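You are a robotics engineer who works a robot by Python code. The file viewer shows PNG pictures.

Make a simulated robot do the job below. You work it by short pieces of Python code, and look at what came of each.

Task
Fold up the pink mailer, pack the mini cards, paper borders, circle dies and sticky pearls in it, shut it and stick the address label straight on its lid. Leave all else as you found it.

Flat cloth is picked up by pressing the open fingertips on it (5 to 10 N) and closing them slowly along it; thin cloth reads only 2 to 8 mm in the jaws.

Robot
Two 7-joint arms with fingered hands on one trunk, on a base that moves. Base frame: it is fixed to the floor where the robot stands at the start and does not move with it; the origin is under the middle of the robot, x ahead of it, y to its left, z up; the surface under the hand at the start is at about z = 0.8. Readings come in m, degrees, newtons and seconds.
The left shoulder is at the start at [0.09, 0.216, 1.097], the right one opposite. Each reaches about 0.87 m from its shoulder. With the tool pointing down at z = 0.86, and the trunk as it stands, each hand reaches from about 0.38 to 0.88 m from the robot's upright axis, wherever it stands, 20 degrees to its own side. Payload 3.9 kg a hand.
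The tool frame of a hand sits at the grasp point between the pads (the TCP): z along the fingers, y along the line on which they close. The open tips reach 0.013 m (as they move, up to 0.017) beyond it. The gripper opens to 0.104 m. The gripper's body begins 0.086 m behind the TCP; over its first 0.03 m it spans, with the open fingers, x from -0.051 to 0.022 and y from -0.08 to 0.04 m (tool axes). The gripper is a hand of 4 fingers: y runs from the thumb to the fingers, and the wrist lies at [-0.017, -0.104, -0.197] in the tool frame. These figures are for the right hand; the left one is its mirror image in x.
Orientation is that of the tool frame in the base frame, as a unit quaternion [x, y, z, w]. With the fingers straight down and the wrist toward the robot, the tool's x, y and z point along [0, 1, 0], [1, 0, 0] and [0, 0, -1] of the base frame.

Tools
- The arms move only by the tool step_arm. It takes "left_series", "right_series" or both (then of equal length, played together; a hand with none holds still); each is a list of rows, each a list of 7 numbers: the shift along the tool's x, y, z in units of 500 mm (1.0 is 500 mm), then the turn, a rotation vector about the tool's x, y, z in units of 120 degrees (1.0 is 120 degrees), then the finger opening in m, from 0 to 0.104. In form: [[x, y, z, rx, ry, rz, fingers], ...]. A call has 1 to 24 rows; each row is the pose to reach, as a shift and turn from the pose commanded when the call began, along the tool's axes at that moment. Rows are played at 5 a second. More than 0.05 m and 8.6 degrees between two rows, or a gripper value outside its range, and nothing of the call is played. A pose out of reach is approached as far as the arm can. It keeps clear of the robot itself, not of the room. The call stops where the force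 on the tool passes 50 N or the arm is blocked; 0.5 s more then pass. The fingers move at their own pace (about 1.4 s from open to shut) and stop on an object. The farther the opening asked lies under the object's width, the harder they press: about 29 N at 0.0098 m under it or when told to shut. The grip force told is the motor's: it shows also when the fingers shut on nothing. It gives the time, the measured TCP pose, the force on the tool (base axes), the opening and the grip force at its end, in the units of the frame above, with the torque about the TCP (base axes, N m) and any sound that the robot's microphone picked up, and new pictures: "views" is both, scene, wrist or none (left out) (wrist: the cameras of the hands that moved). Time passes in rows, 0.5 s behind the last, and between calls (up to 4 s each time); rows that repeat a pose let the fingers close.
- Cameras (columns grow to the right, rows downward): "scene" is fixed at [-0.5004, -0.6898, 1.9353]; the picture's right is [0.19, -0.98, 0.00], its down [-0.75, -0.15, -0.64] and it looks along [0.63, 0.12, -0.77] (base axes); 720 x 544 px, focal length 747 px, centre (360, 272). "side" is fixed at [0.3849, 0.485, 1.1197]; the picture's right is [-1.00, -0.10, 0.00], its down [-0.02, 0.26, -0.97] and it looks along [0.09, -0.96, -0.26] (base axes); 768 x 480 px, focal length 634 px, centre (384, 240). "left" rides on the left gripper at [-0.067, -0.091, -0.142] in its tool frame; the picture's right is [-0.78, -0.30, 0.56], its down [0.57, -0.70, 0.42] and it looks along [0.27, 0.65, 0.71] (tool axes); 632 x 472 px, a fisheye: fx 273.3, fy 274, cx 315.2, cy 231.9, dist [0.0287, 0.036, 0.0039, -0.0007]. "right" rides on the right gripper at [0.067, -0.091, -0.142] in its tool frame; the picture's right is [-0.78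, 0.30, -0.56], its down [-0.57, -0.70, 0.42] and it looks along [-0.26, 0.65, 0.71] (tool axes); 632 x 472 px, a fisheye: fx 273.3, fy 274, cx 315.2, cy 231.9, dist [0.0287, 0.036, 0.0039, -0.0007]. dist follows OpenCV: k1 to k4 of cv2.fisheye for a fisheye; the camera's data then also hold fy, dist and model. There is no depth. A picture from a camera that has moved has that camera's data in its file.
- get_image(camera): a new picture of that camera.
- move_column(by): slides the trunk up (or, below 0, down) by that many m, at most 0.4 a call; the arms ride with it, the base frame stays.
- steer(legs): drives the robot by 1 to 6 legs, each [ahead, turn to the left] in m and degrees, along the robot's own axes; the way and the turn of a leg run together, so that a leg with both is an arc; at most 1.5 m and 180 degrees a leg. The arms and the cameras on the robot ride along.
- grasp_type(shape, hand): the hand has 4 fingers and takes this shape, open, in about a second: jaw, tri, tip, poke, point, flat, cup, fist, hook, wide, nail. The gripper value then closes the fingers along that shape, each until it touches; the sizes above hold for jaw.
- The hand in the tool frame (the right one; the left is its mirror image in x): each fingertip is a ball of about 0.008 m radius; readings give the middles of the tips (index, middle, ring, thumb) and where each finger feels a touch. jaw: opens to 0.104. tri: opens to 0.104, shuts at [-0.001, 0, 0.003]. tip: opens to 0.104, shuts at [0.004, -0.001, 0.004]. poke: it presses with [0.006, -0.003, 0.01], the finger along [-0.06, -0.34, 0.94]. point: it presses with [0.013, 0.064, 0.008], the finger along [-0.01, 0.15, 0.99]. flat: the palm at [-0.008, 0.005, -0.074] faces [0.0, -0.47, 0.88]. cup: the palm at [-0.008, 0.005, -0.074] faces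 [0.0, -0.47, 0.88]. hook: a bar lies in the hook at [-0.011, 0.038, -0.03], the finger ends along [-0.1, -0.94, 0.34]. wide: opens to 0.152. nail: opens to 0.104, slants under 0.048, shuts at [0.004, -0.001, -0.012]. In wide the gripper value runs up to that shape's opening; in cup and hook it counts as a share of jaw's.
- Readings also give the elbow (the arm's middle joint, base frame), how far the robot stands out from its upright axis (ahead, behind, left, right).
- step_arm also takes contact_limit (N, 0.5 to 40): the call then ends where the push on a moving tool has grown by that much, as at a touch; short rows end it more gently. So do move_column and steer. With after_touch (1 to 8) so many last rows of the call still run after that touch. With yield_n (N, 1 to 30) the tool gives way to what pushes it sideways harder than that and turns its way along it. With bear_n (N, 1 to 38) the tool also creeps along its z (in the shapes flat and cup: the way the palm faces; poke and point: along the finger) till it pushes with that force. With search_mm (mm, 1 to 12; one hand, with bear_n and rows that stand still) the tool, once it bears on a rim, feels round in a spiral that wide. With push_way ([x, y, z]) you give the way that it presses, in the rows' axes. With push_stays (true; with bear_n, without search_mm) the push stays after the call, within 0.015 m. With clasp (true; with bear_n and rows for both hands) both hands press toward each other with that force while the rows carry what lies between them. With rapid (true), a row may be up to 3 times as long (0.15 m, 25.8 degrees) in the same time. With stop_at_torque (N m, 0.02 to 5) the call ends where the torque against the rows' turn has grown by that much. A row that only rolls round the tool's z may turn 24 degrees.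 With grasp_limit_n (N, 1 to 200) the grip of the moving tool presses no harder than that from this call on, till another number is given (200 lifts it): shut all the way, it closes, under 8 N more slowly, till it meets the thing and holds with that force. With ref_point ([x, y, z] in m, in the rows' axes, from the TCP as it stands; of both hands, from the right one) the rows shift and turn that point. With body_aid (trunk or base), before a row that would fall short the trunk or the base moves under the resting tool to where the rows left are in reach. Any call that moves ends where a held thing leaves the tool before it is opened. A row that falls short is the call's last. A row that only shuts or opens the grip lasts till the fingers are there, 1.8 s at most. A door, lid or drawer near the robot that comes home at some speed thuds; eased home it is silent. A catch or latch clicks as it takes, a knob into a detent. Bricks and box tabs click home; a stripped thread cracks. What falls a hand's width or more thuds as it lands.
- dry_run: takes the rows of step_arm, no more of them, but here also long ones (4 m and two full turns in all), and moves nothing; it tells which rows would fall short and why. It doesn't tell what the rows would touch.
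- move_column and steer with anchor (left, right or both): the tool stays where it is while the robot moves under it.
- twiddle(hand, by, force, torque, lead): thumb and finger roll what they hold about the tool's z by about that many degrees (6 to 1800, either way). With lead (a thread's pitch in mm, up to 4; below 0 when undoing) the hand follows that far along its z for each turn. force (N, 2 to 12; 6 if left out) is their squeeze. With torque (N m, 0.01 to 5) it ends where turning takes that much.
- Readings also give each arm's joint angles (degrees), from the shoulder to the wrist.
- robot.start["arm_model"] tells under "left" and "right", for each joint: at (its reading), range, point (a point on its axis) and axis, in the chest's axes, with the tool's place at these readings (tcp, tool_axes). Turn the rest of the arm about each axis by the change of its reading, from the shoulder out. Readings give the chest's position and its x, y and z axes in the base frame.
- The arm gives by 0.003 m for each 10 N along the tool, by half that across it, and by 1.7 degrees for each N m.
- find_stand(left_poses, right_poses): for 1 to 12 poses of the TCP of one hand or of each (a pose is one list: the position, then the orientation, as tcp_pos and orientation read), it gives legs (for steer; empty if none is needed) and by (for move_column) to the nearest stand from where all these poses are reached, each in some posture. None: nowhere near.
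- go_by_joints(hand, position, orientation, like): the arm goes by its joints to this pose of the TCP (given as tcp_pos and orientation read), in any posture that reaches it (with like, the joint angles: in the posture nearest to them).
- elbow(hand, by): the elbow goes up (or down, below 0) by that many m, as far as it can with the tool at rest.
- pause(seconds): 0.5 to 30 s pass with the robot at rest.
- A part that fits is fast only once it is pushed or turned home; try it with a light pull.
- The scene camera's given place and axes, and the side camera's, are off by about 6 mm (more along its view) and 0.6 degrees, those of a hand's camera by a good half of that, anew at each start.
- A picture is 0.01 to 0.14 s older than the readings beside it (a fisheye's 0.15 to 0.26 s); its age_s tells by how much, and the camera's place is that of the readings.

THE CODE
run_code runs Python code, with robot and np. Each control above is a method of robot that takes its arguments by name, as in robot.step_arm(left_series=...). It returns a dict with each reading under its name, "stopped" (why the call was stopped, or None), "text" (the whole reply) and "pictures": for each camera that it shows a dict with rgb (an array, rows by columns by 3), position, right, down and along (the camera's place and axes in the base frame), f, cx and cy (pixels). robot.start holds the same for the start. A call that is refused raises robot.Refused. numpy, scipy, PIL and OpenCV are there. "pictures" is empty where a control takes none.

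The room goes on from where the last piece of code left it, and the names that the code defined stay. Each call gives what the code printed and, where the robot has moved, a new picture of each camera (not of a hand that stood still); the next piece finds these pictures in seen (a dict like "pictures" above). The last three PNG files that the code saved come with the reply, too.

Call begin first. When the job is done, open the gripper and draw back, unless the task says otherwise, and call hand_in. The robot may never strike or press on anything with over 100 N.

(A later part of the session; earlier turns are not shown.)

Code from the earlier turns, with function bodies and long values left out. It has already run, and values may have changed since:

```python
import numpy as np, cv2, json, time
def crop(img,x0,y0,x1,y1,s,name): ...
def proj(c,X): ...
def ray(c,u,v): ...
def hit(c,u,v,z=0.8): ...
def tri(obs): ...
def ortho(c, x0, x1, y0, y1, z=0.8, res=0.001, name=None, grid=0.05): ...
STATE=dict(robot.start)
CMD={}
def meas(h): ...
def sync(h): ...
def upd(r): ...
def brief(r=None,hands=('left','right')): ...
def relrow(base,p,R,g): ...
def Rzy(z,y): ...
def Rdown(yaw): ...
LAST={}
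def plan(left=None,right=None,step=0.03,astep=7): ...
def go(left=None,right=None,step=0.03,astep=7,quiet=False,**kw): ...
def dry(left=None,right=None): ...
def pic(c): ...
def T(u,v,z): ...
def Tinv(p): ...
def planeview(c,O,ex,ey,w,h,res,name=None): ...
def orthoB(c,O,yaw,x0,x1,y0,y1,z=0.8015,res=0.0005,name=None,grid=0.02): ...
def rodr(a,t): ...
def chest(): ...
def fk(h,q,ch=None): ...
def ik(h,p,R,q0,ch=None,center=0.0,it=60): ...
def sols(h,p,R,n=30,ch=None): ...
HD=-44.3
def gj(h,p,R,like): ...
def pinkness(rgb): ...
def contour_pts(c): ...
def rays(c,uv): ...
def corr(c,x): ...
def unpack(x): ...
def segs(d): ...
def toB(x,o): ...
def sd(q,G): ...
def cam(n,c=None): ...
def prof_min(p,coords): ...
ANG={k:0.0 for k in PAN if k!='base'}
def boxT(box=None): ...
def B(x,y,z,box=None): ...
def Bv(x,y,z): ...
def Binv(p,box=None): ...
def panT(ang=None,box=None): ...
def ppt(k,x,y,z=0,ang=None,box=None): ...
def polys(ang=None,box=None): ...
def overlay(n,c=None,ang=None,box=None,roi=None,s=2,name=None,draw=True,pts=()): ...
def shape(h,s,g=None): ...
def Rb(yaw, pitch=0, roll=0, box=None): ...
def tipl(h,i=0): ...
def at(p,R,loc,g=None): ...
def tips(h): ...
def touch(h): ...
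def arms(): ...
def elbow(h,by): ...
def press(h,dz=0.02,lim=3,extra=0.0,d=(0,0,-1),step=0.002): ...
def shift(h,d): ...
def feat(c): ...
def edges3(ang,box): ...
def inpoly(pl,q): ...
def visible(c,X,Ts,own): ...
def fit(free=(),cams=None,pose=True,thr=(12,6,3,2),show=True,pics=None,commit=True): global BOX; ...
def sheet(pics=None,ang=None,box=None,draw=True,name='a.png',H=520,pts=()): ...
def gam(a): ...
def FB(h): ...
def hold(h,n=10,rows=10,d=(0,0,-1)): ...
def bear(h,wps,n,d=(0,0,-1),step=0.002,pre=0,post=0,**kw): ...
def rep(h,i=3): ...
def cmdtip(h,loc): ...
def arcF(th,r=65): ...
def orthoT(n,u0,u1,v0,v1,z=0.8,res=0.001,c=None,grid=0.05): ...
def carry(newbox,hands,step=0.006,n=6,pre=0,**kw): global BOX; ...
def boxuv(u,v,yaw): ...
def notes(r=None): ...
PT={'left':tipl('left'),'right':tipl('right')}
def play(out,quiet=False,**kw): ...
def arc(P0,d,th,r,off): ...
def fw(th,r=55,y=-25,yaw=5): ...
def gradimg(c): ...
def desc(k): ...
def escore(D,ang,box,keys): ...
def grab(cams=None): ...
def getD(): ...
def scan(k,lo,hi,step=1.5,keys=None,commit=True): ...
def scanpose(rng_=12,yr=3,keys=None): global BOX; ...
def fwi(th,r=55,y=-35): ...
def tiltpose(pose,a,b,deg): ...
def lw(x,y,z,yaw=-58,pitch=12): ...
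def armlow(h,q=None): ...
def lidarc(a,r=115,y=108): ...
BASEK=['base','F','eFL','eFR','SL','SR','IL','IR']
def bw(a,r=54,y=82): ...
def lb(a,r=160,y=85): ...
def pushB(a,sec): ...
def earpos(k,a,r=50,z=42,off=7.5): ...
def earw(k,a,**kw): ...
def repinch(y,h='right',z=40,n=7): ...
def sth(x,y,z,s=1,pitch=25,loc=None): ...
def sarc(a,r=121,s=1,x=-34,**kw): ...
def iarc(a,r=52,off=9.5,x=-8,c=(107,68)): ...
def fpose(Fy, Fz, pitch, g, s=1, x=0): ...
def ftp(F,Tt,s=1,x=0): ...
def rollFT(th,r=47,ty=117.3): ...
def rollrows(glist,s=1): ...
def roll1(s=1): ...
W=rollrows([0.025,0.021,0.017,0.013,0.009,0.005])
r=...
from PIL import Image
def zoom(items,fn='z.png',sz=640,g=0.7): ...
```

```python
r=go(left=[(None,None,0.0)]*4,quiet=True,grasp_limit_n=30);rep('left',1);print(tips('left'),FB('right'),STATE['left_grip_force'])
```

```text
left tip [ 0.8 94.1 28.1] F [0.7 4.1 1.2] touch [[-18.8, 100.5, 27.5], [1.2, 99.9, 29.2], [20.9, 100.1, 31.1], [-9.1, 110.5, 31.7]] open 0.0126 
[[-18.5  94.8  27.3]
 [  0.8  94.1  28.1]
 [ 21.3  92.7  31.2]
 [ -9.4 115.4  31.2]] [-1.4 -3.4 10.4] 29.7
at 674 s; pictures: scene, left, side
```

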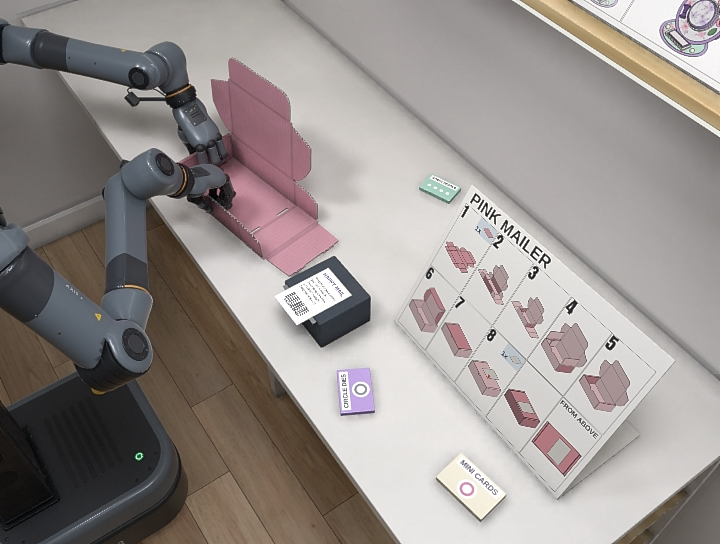

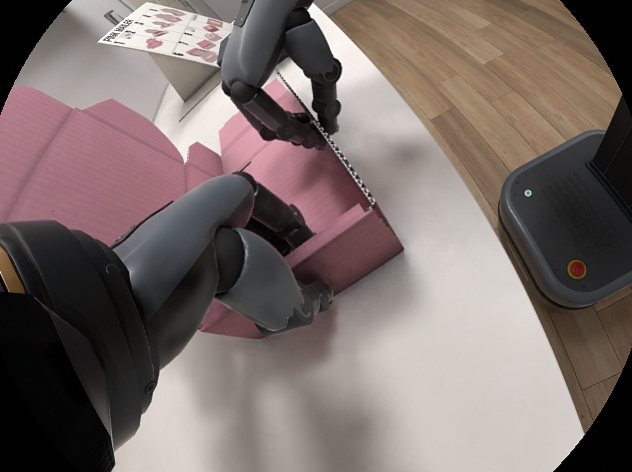

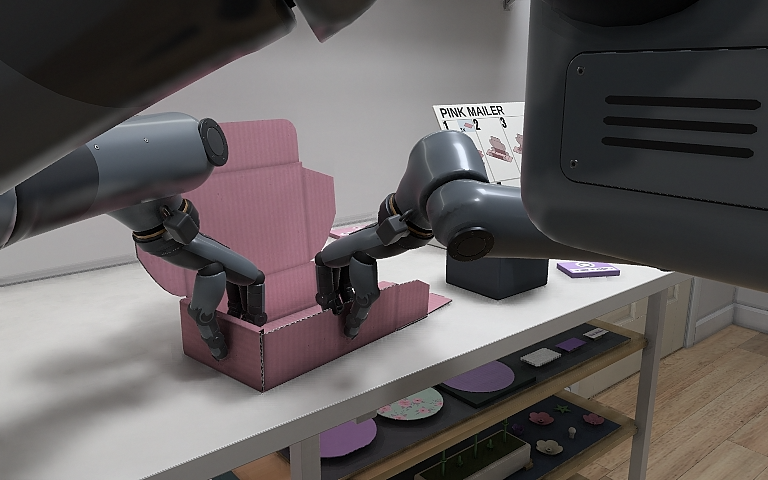

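```python
print(r['text'][:1200]);print([k for k in r.keys()])
P=grab()
zoom([('right',B(-70,100,55),30),('right',B(30,90,25),60),('left',B(-60,100,60),45),('side',B(-70,100,50),40)])
```

```text
clock: 674.2
left_tcp_pos: [0.6189, -0.1332, 0.8312]
left_orientation: [0.954, -0.298, 0.014, -0.042]
left_contact_force: [2.9, 3.0, 1.2]
left_mean force: [0.58, 0.15, 0.91]
left_wrist_torque: [-0.04, 0.06, 0.06]
left_opening: 0.0126
left_grip_force: 29.7
left_shape: jaw
left_fingertips: [[-0.0081, 0.0125, 0.0028], [0.0112, 0.0133, 0.002], [0.0317, 0.0145, -0.0012], [0.0011, -0.0083, 0.0007]]
left_touch: [[-0.0084, 0.0068, 0.0031], [0.0116, 0.0074, 0.0014], [0.0314, 0.0072, -0.0005], [0.0014, -0.0034, -0.0002]]
left_joint angles: [39.0, 49.9, -51.3, 103.7, 77.2, -61.0, -31.7]
left_elbow: [0.6389, 0.275, 1.0717]
right_tcp_pos: [0.4988, -0.1971, 0.8373]
right_orientation: [0.863, 0.503, 0.023, 0.038]
right_contact_force: [-3.1, -2.0, 10.4]
right_mean force: [-1.35, -0.82, 10.07]
right_still pressing with: 10
right_wrist_torque: [-0.02, -0.02, -0.09]
right_opening: 0.0001
right_grip_force: 22.0
right_shape: jaw
right_fingertips: [[0.0071, 0.0059, 0.0039], [-0.0112, 0.0045, 0.0026], [-0.0297, 0.0041, -0.0001], [-0.0005, -0.008, 0.0018]]
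right_touch: [[0.0079, 0.0013, 0.003], [-0.0107, -0.0014, 0.0033], [-0.0288, -0.003, -0.0013], [-0.0014, -0.0026, 0.0029]]
right_joint angles: [17.1, 3
['stopped', 'text', 'clock', 'left_tcp_pos', 'left_orientation', 'left_contact_force', 'left_mean force', 'left_wrist_torque', 'left_opening', 'left_grip_force', 'left_shape', 'left_fingertips', 'left_touch', 'left_joint angles', 'left_elbow', 'right_tcp_pos', 'right_orientation', 'right_contact_force', 'right_mean force', 'right_still pressing with', 'right_wrist_torque', 'right_opening', 'right_grip_force', 'right_shape', 'right_fingertips', 'right_touch', 'right_joint angles', 'right_elbow', "left joints allow a turn about the tool's z of", 'trunk travel left (down, up)', 'robot x, y, heading', 'stands out', 'chest position', 'chest axes', 'pictures']
at 674 s; pictures: z.png
```

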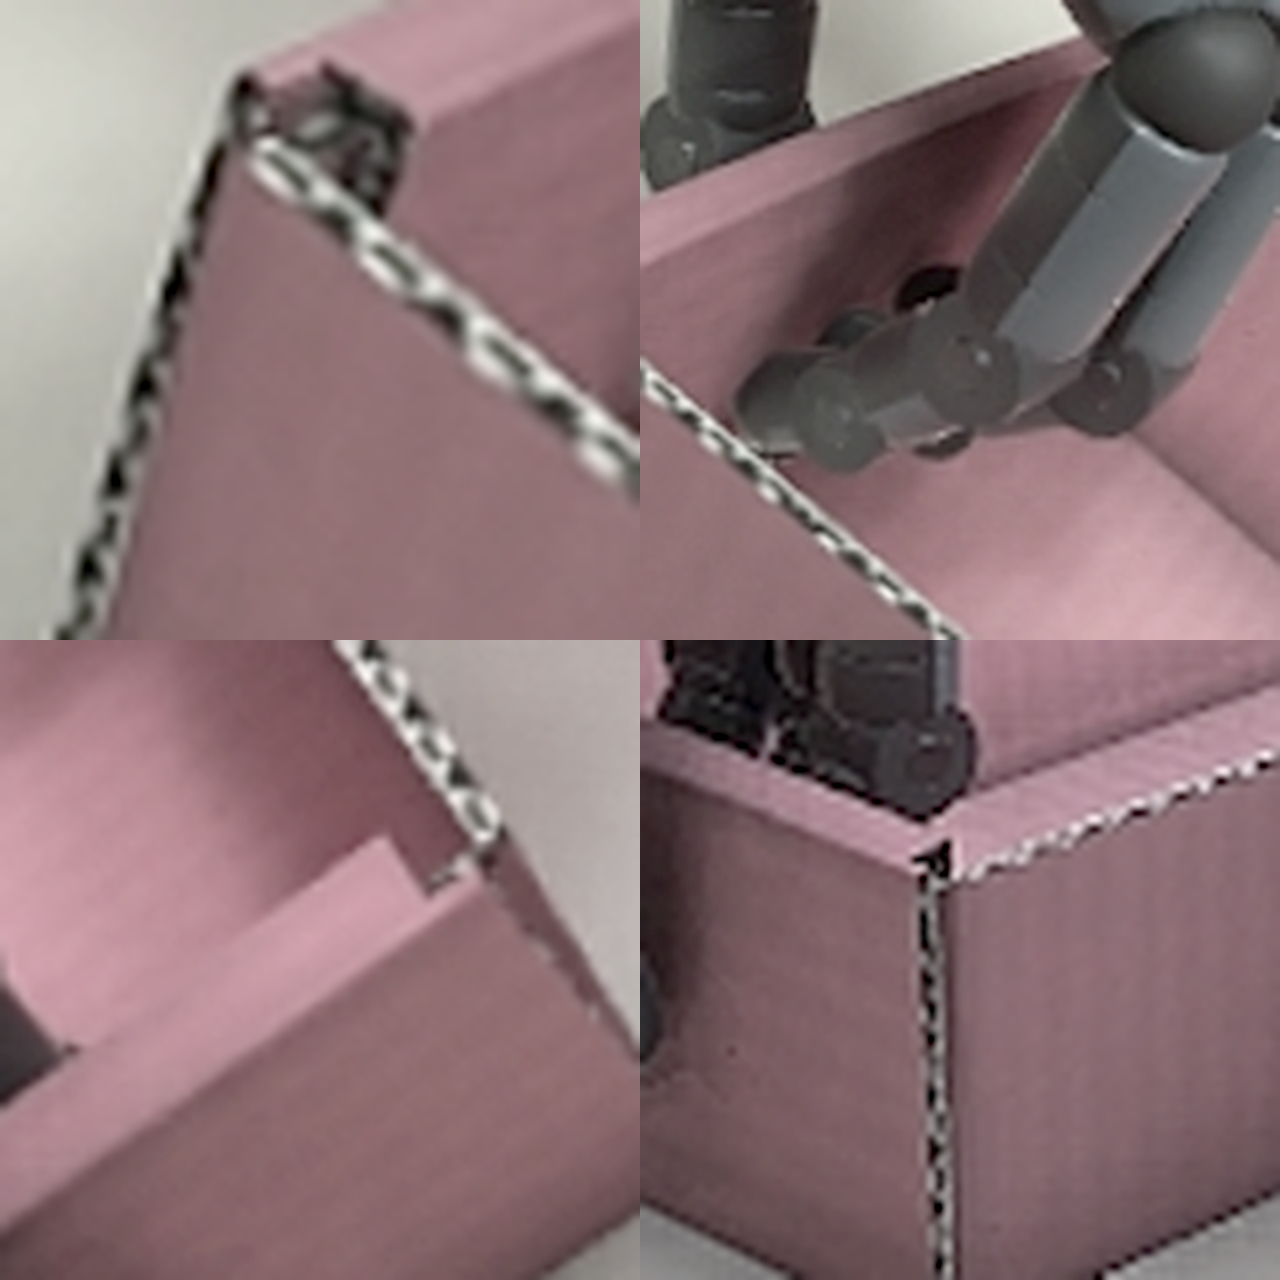

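```python
for i in range(2):
    r=go(left=[shift('left',(0,0,-0.002))]*4,step=0.002,quiet=True);rep('left',1);print(tips('left')[[1,3]],FB('right'),STATE['left_grip_force'])
print(r['text'][-500:])
P=grab()
zoom([('right',B(-70,100,55),30),('right',B(30,90,25),60),('left',B(-60,100,60),45),('side',B(-70,100,50),40)])
```

```text
left tip [ 1.  94.7 28. ] F [0.6 4.7 5.7] touch [[-18.4, 100.8, 26.9], [0.5, 99.9, 28.2], [20.4, 99.8, 31.5], [-9.6, 109.7, 31.3]] open 0.0123 
[[  1.   94.7  28. ]
 [ -9.4 115.1  31. ]] [-0.7 -0.9  9.8] 29.1
left tip [ 1.3 94.9 27.3] F [-1.   5.6  8.3] touch [[-18.3, 101.0, 27.2], [0.3, 101.4, 27.7], [20.9, 101.0, 30.2], [-8.7, 110.3, 29.0]] open 0.0114 
[[  1.3  94.9  27.3]
 [ -9.5 116.1  30.5]] [ 1.2 -2.   9.9] 29.3
17, 0.0026], [-0.0289, -0.002, -0.0006], [-0.0014, -0.0037, 0.0033]]
right_joint angles: [17.1, 33.3, -54.8, 118.0, -0.1, -70.7, 54.1]
right_elbow: [0.0464, -0.2093, 0.9724]
left joints allow a turn about the tool's z of: [160.0, -90.0]
trunk travel left (down, up): [-0.659, 0.281]
robot x, y, heading: [0.1653, 0.1683, -44.7]
stands out: [0.584, 0.241, 0.484, 0.429]
chest position: [0.1699, 0.1683, 1.2076]
chest axes: [[0.7119, -0.7023, 0.0019], [0.7023, 0.7119, -0.0004], [-0.0011, 0.0016, 1.0]]
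at 676 s; pictures: scene, side, z.png
```

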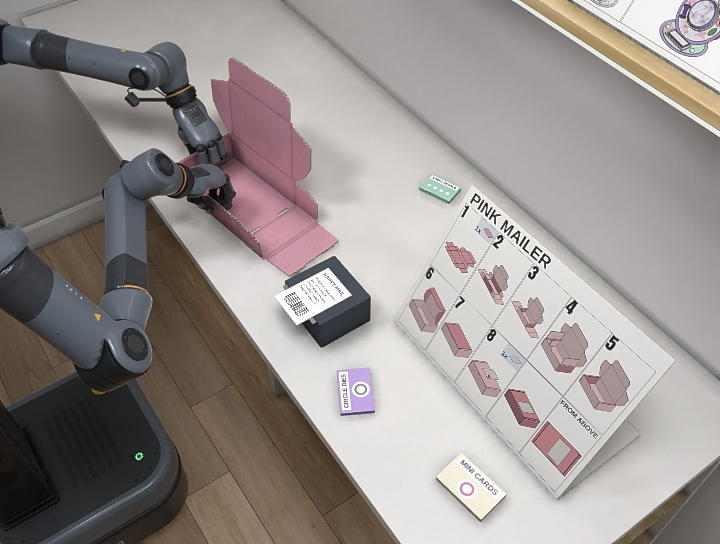

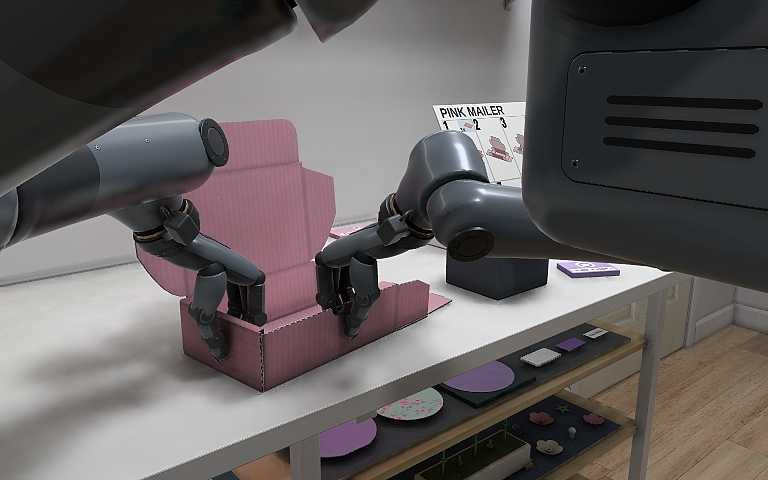

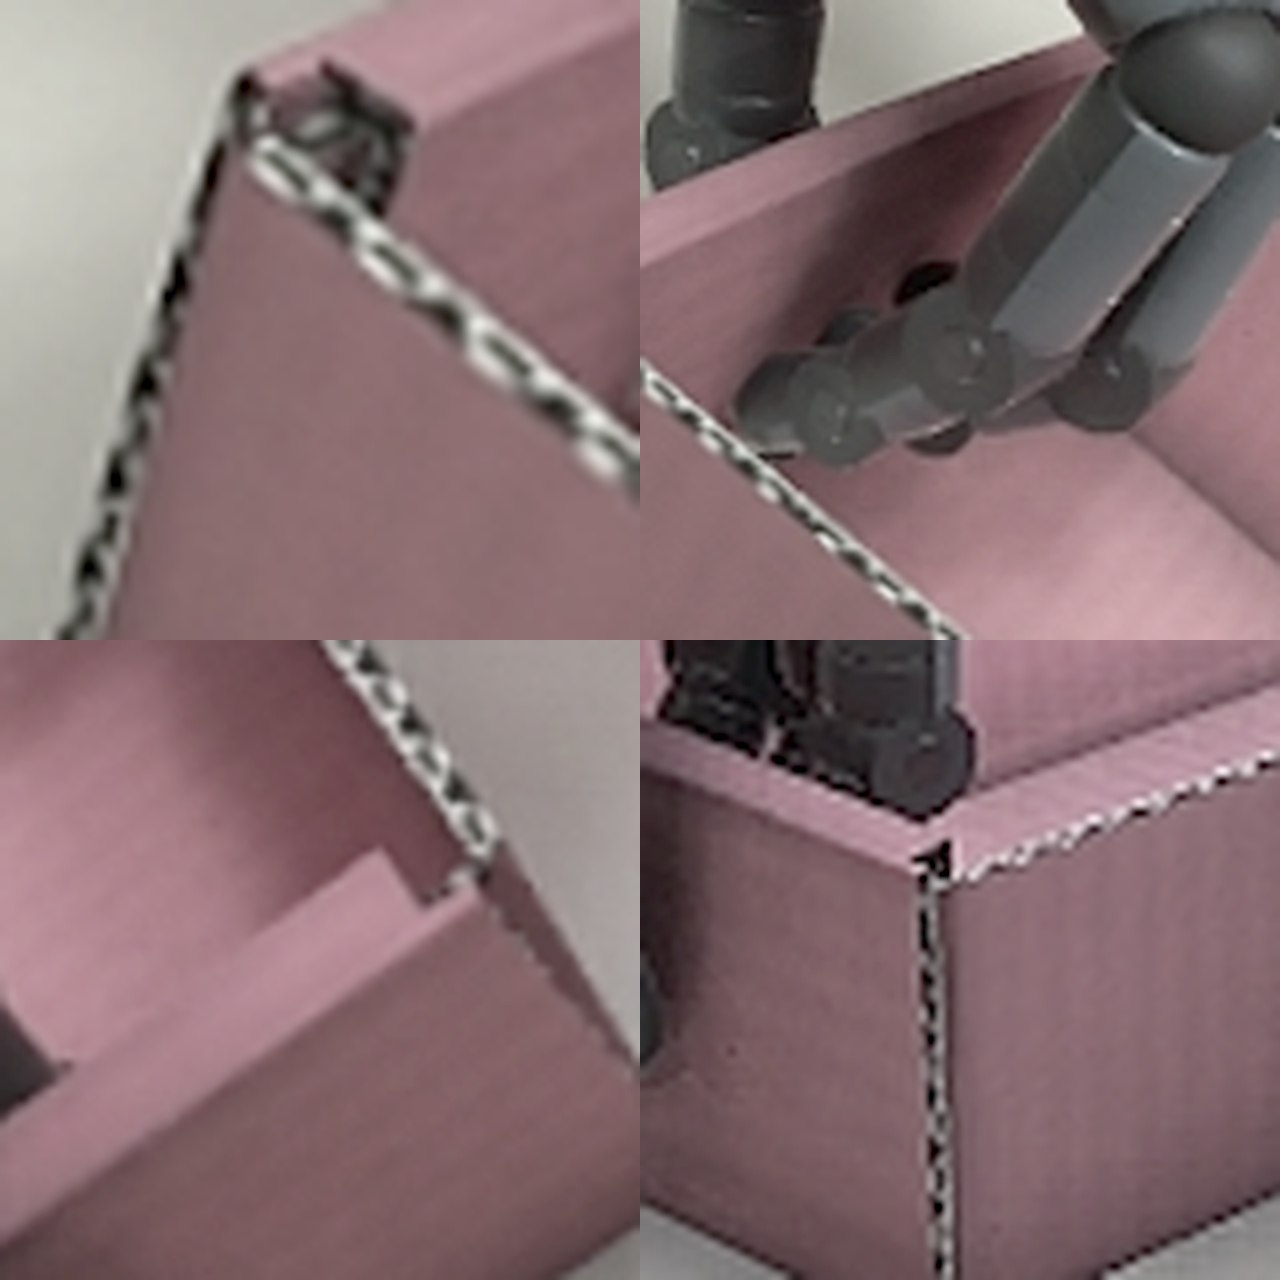

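```python
upd(robot.pause(seconds=3))
go(left=[shift('left',(0,0,0.003))],step=0.002,quiet=True)
r=go(left=[(None,None,g) for g in (0.016,0.022,0.03,0.04,0.05)],quiet=True);rep('left',1)
p,R=CMD['left']
go(left=[(p+Bv(0,-8,40)/1000*1 if False else p+boxT()[:3,:3]@np.array([0,-0.005,0.08]),R)],step=0.015,quiet=True)
ANG['SL']=92;ANG['rL']=80;ANG['IL']=98
grab();fit(['SL','rL','IL','F','B'],thr=(4,3,2),pics=LAST['pics'])
zoom([('right',B(-70,100,55),30),('right',B(30,90,25),60),('scene',B(0,100,20),45),('side',B(-70,100,50),40)])
```

```text
NOTE ['heard: click, click']
left tip [ 0.  73.2 21.9] F [-0.5 -0.5 -0.2] touch None open 0.0489 
fit rms 0.86 inl [(224, 700), (469, 700), (119, 700), (449, 700)] box u,v [0.5654 0.2329] yaw -35.4 d [ 1.3 -1.5 -0.3] {'SL': (88.0, 0.2), 'rL': (92.6, 6.6), 'IL': (88.0, 6.4), 'F': (84.8, 0.2), 'B': (86.5, 0.1)}
at 684 s; pictures: scene, left, side, a.png, z.png
```

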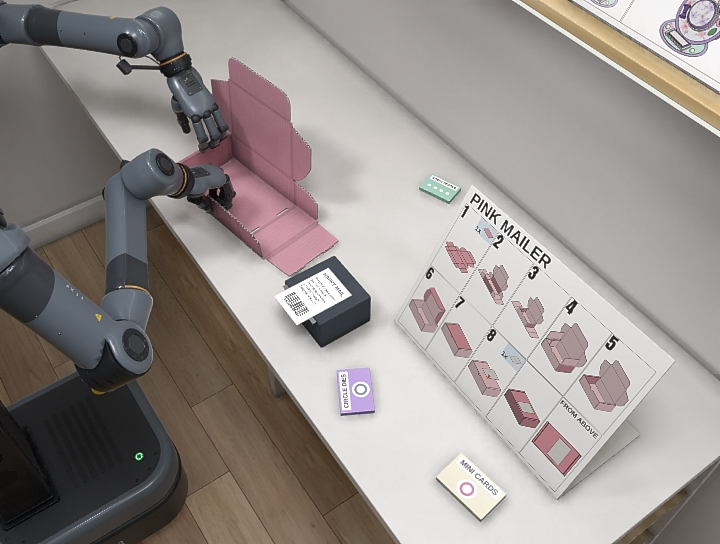

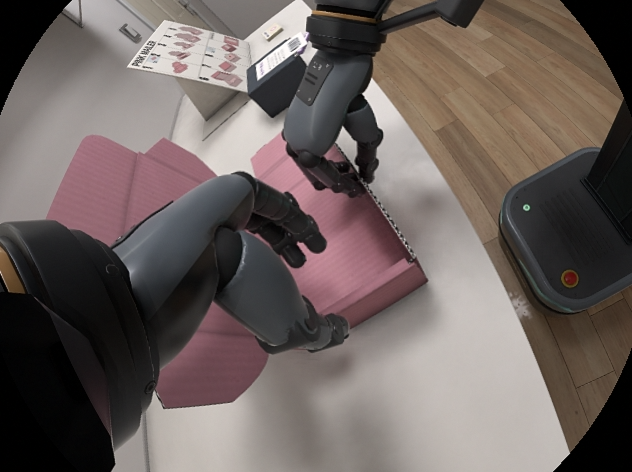

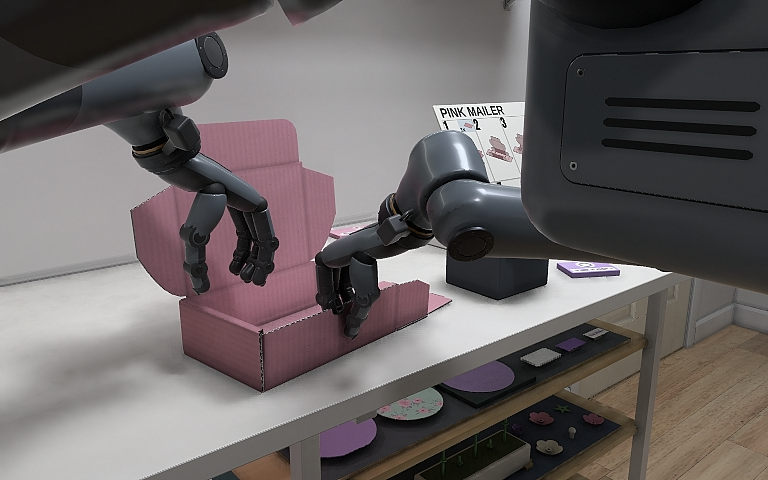

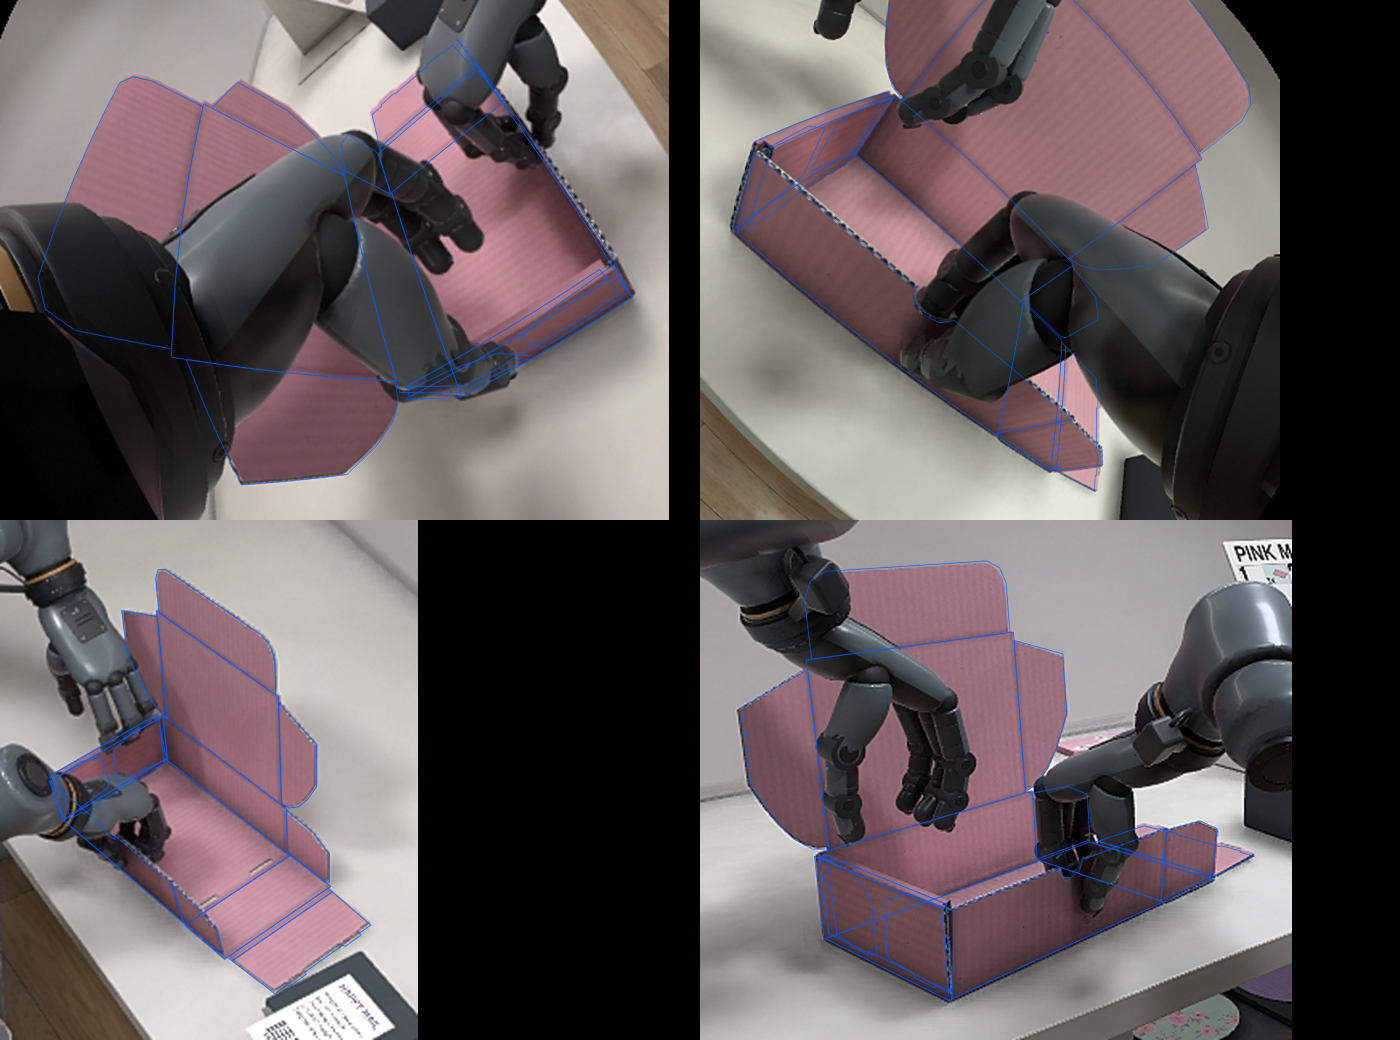

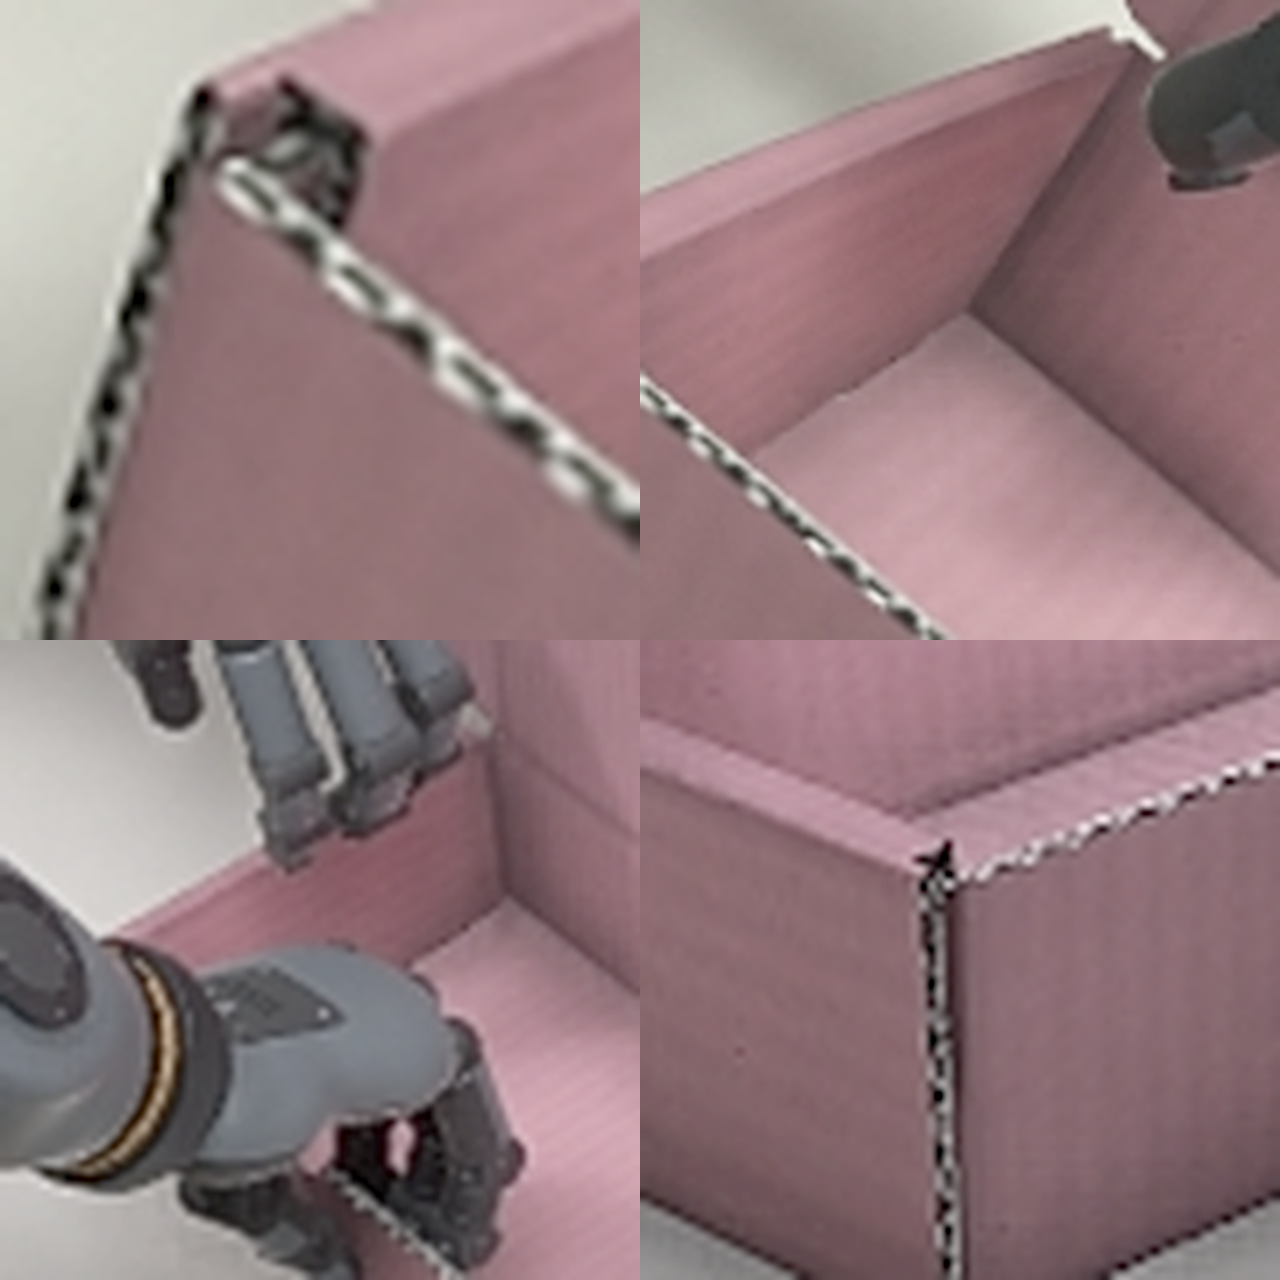

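```python
ANG.update(SL=89,rL=90,IL=90,eFL=90,eBL=90)
p,R=CMD['left']
go(left=[(p+[0,0,0.06],R),(T(0.50,0.50,1.0),Rdown(HD-25))],quiet=True);print(STATE['left_joint angles'],Tinv(STATE['left_elbow']))
print(FB('right'))
go(right=shift('right',(0,0,0.003)),step=0.002,quiet=True);print(FB('right'))
r=carry(boxuv(0.565,0.30,-57),['right']);print(FB('right'))
grab();scanpose(15,8,keys=BASEK);fit(['F','B','lid'],thr=(4,3,2),pics=LAST['pics'])
```

```text
[9.6, 98.0, -17.6, 135.9, 70.8, -45.1, 31.7] [0.1172 0.7474 1.2466]
[-1.3 -0.3 10.7]
[ 0.1 -1.3  6.1]
right p [ 0.5609 -0.1265  0.8359] F [-0.4, -0.9, 6.2] T [-0.04, 0.0, 0.01] open 0.0001 gf 22.6
[ 0.5 -0.8  6.2]
scanpose d [2.6 3.7 2.9] score [339, 339, 339, 339] u,v [0.5642 0.3044] yaw -54.1
fit rms 0.93 inl [(346, 700), (493, 700), (161, 700), (411, 700)] box u,v [0.5645 0.3051] yaw -54.2 d [ 0.7  0.3 -0.1] {'F': (85.0, 0.2), 'B': (86.0, 0.3), 'lid': (0.8, 0.4)}
at 692 s; pictures: scene, right, left, side, a.png
```

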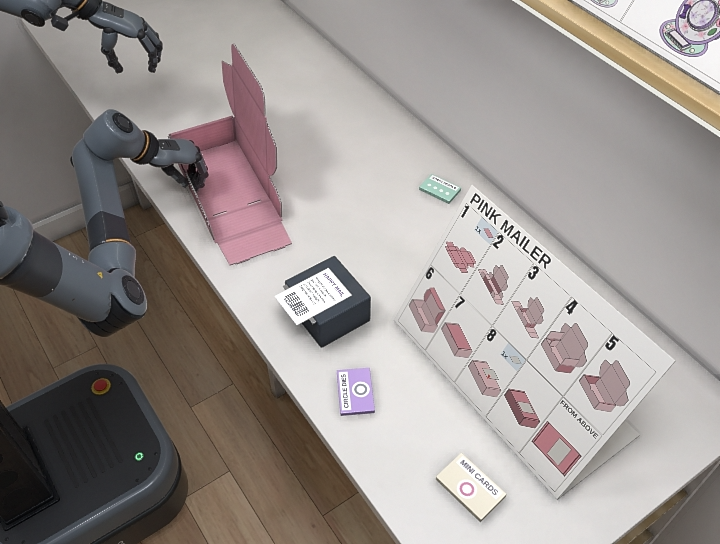

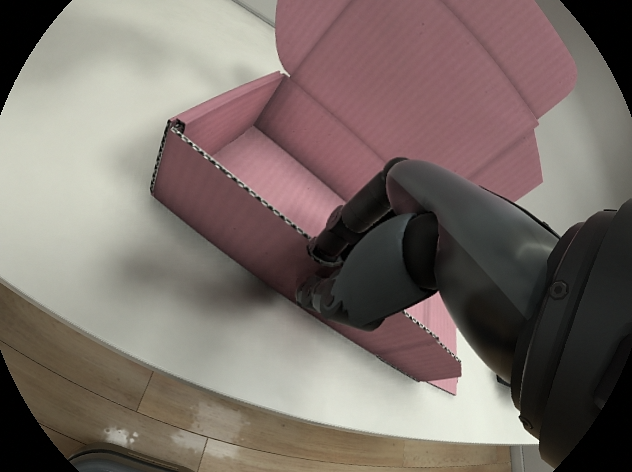

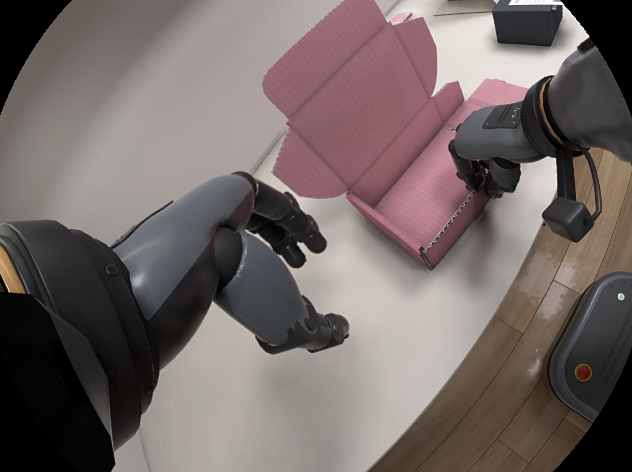

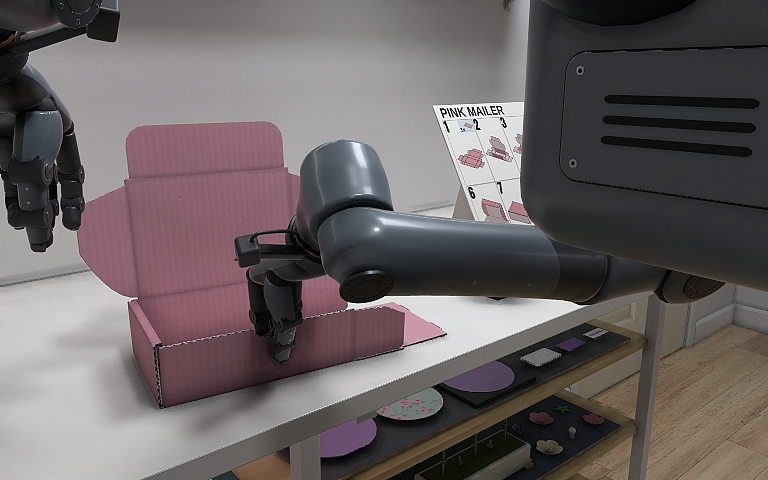

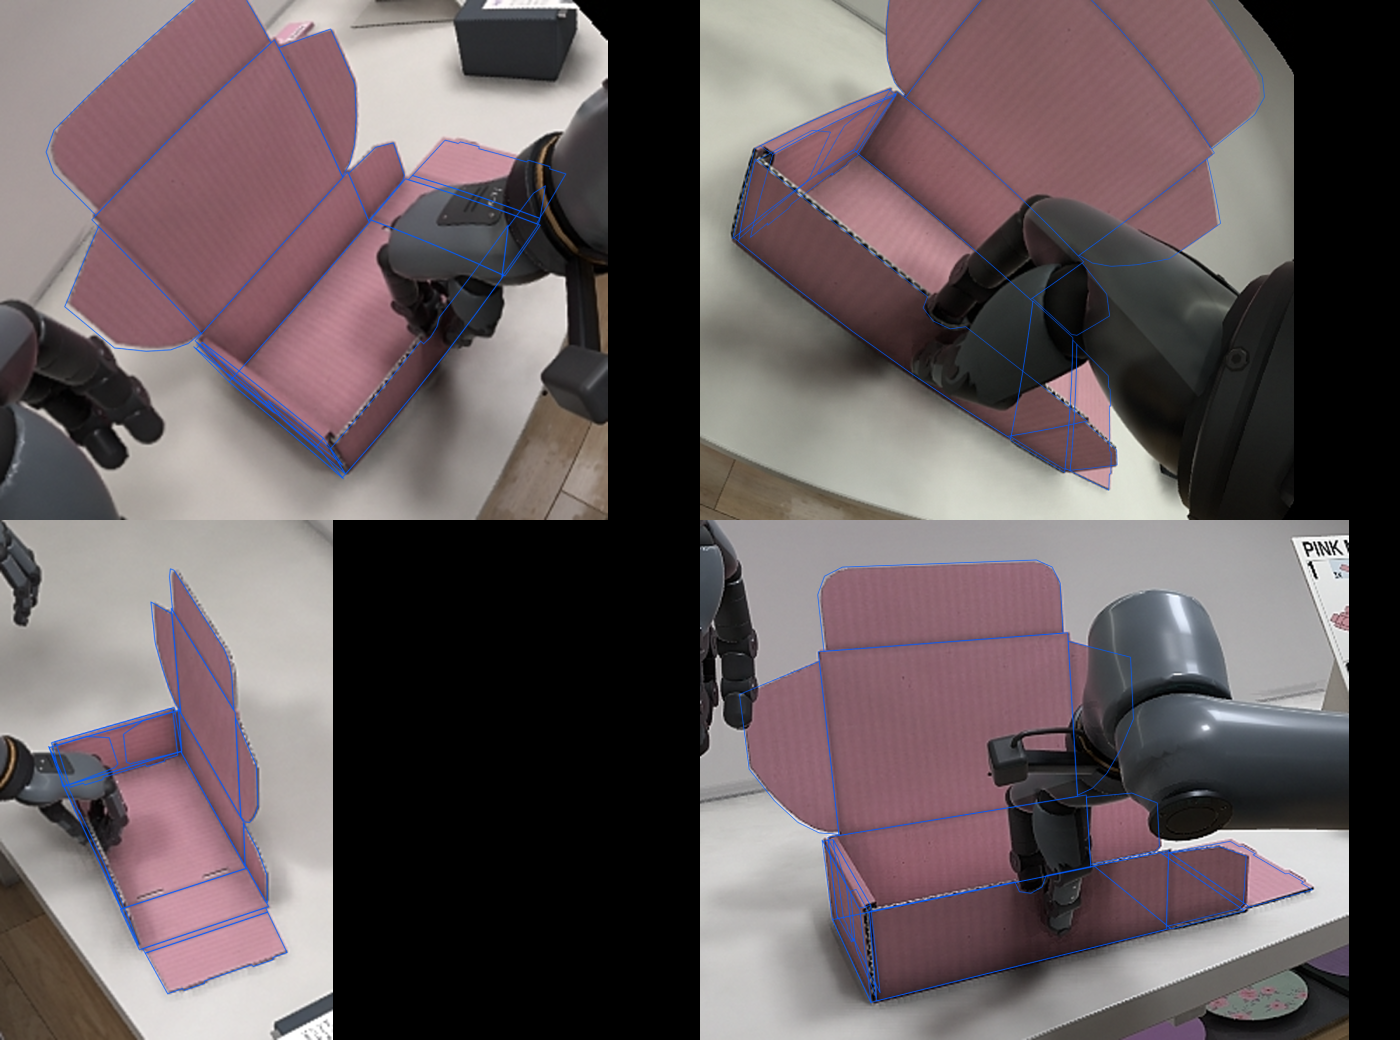

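```python
go(right=[(None,None,g) for g in (0.01,0.025,0.035)],quiet=True)
p,R=CMD['right']
go(right=[(p+[0,0,0.09],R)],step=0.02,quiet=True)
go(right=[(B(-30,-200,190),Rb(50,10))],quiet=True);print(STATE['right_joint angles'],Tinv(STATE['right_elbow']))
shape('right','point')
W=[(B(-72,15,130),Rb(0,5),0.035)]
print(dry(left=W)['text'])
go(left=W,quiet=True);print(STATE['left_joint angles'],Tinv(STATE['left_elbow']))
grab();scanpose(6,2,keys=BASEK);fit(['F','B','lid','eFR','eBR'],thr=(4,3,2),pics=LAST['pics']);print(PT)
```

```text
[12.5, 49.6, -19.9, 136.9, 47.3, -69.0, 14.1] [ 0.1585 -0.1961  1.023 ]
right point [[0.0128, 0.064, -0.0007], [-0.0112, -0.0081, -0.0506], [-0.0308, -0.0106, -0.0579], [0.0201, 0.0319, -0.027]] 0.0959
every row is in reach
left fingertips at the last pose, as now bent (base frame): [[0.598, -0.142, 0.929], [0.615, -0.13, 0.929], [0.632, -0.117, 0.933], [0.567, -0.082, 0.925]]
[27.6, 54.6, -52.5, 134.8, 16.6, -78.0, 65.5] [0.2162 0.6707 1.0538]
scanpose d [-1.4 -2.1 -0.5] score [375, 375, 374, 372] u,v [0.565  0.3027] yaw -54.8
fit rms 0.78 inl [(468, 700), (475, 700), (144, 700), (293, 700)] box u,v [0.5646 0.3038] yaw -54.5 d [0.5 1.1 0.3] {'F': (85.7, 0.2), 'B': (87.4, 0.3), 'lid': (-1.5, 0.4), 'eFR': (-0.3, 0.3), 'eBR': (0.5, 0.4)}
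{'left': array([-0.0126,  0.0629, -0.0006]), 'right': array([ 0.0139,  0.0634, -0.0002])}
at 701 s; pictures: scene, right, left, side, a.png
```

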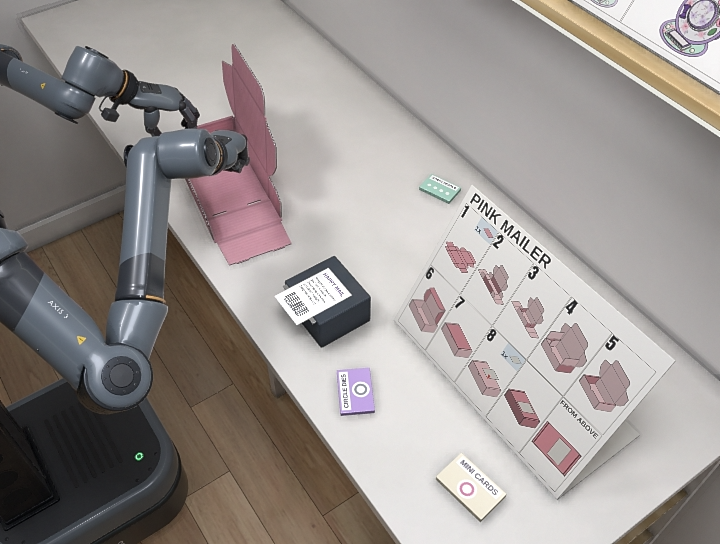

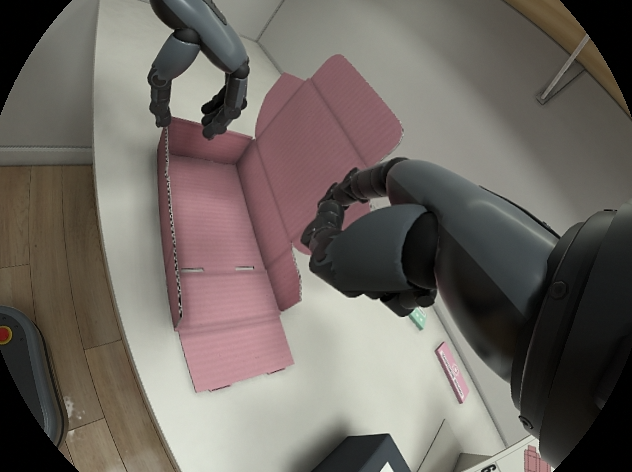

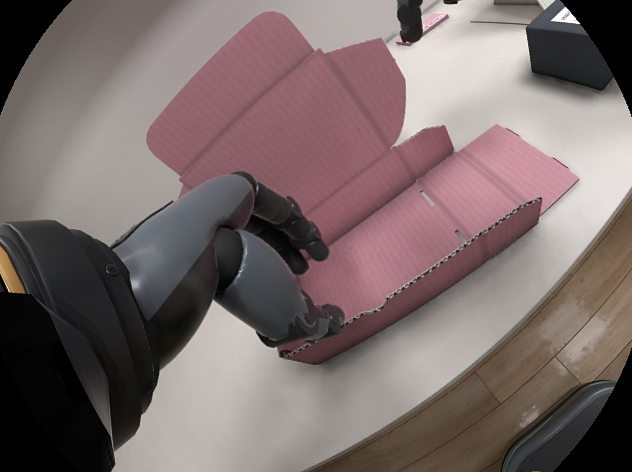

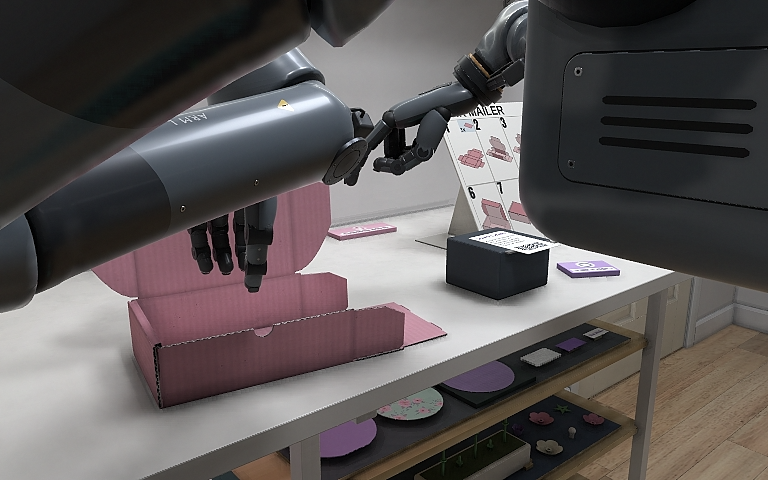

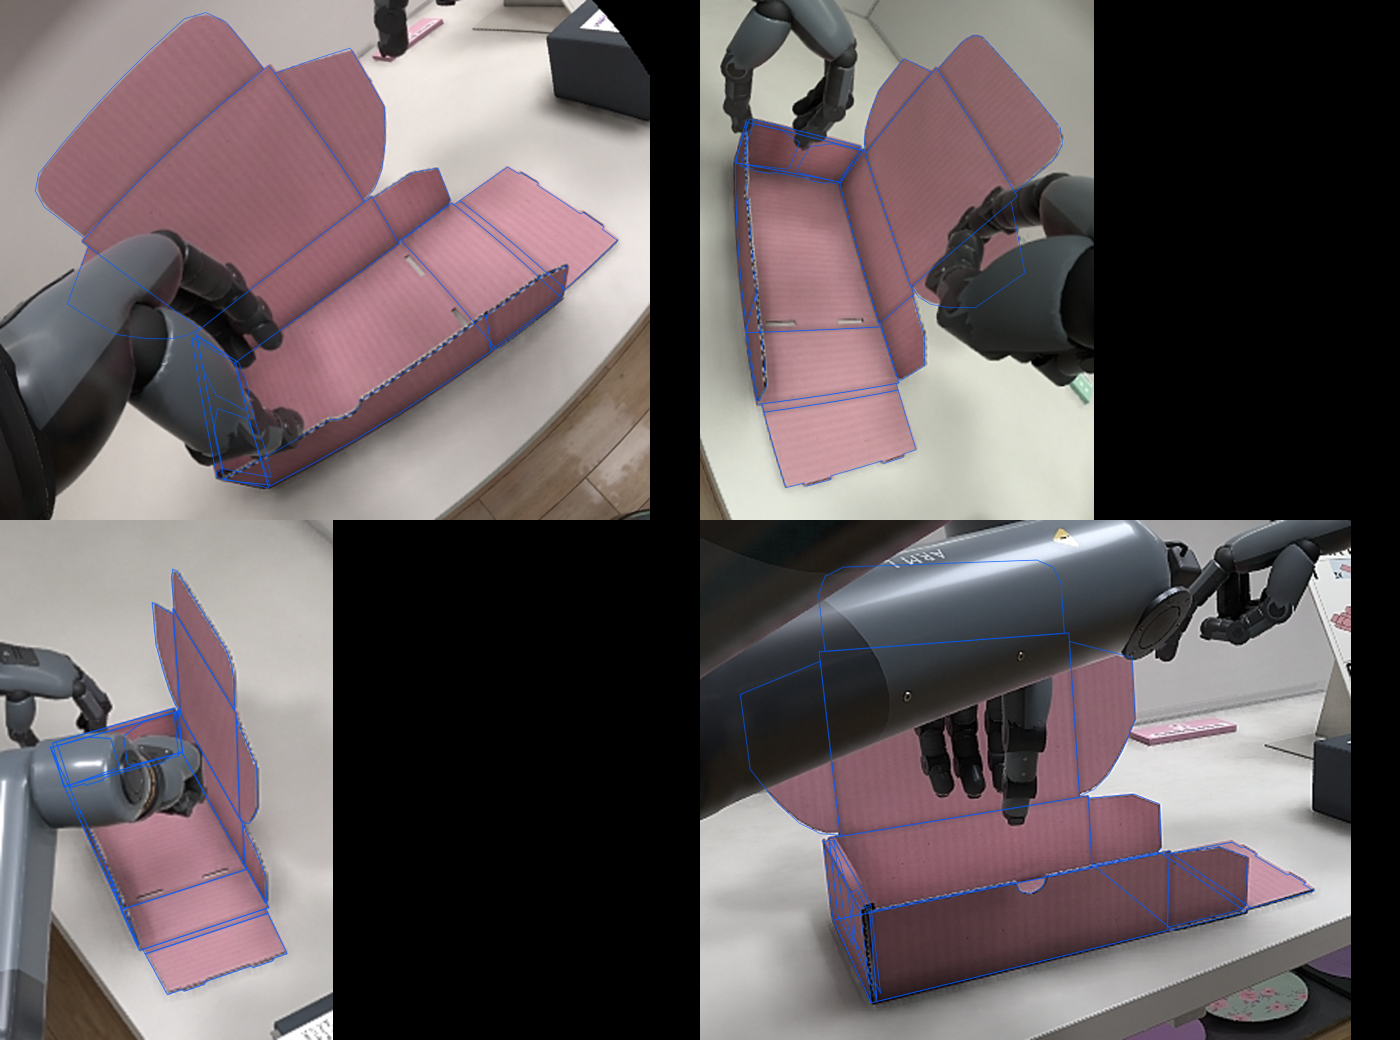

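```python
go(left=[(B(-73,15,80),Rb(0,5),0.035),(B(-73,15,37),Rb(0,5),0.035)],step=0.012,quiet=True);print(STATE['left_joint angles'],FB('left'))
go(left=[(None,None,0.0)]*3,grasp_limit_n=22,quiet=True)
hold('left',9)
PT['right']=tipl('right',0)
grab();scanpose(6,3,keys=BASEK);fit(['F','B','lid','eFR','eBR'],thr=(4,3,2),pics=LAST['pics'])
R0=Rb(85,20)
W=[at(B(60,-230,130),R0,PT['right']),at(B(84,-195,60),R0,PT['right']),at(B(84,-170,42),R0,PT['right'])]+[earw('eBR',a) for a in (-3,15,30,45,60,75,90,105,118)]
print(dry(right=W)['text'])
```

```text
[22.0, 51.6, -60.0, 124.2, 4.7, -66.7, 68.3] [-0.4  0.1  0.3]
hold left [-1.6  2.4  9.4] [-67.7   8.   32.6] [[-73.0, 7.4, 31.7], [-72.6, 25.9, 34.4], [-73.0, 45.0, 35.3], [-75.6, 14.6, 34.2]] None
scanpose d [0.3 0.3 2. ] score [333, 336, 336, 335] u,v [0.5646 0.3043] yaw -52.5
fit rms 0.90 inl [(479, 700), (451, 700), (150, 700), (250, 700)] box u,v [0.5659 0.3039] yaw -52.9 d [ 0.7 -1.2 -0.4] {'F': (86.0, 0.2), 'B': (86.7, 0.3), 'lid': (-0.7, 0.4), 'eFR': (-0.3, 0.2), 'eBR': (1.5, 0.5)}
every row is in reach
right fingertips at the last pose, as now bent (base frame): [[0.563, -0.248, 0.841], [0.479, -0.275, 0.87], [0.475, -0.294, 0.874], [0.523, -0.244, 0.855]]
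at 708 s; pictures: scene, left, side, a.png
```

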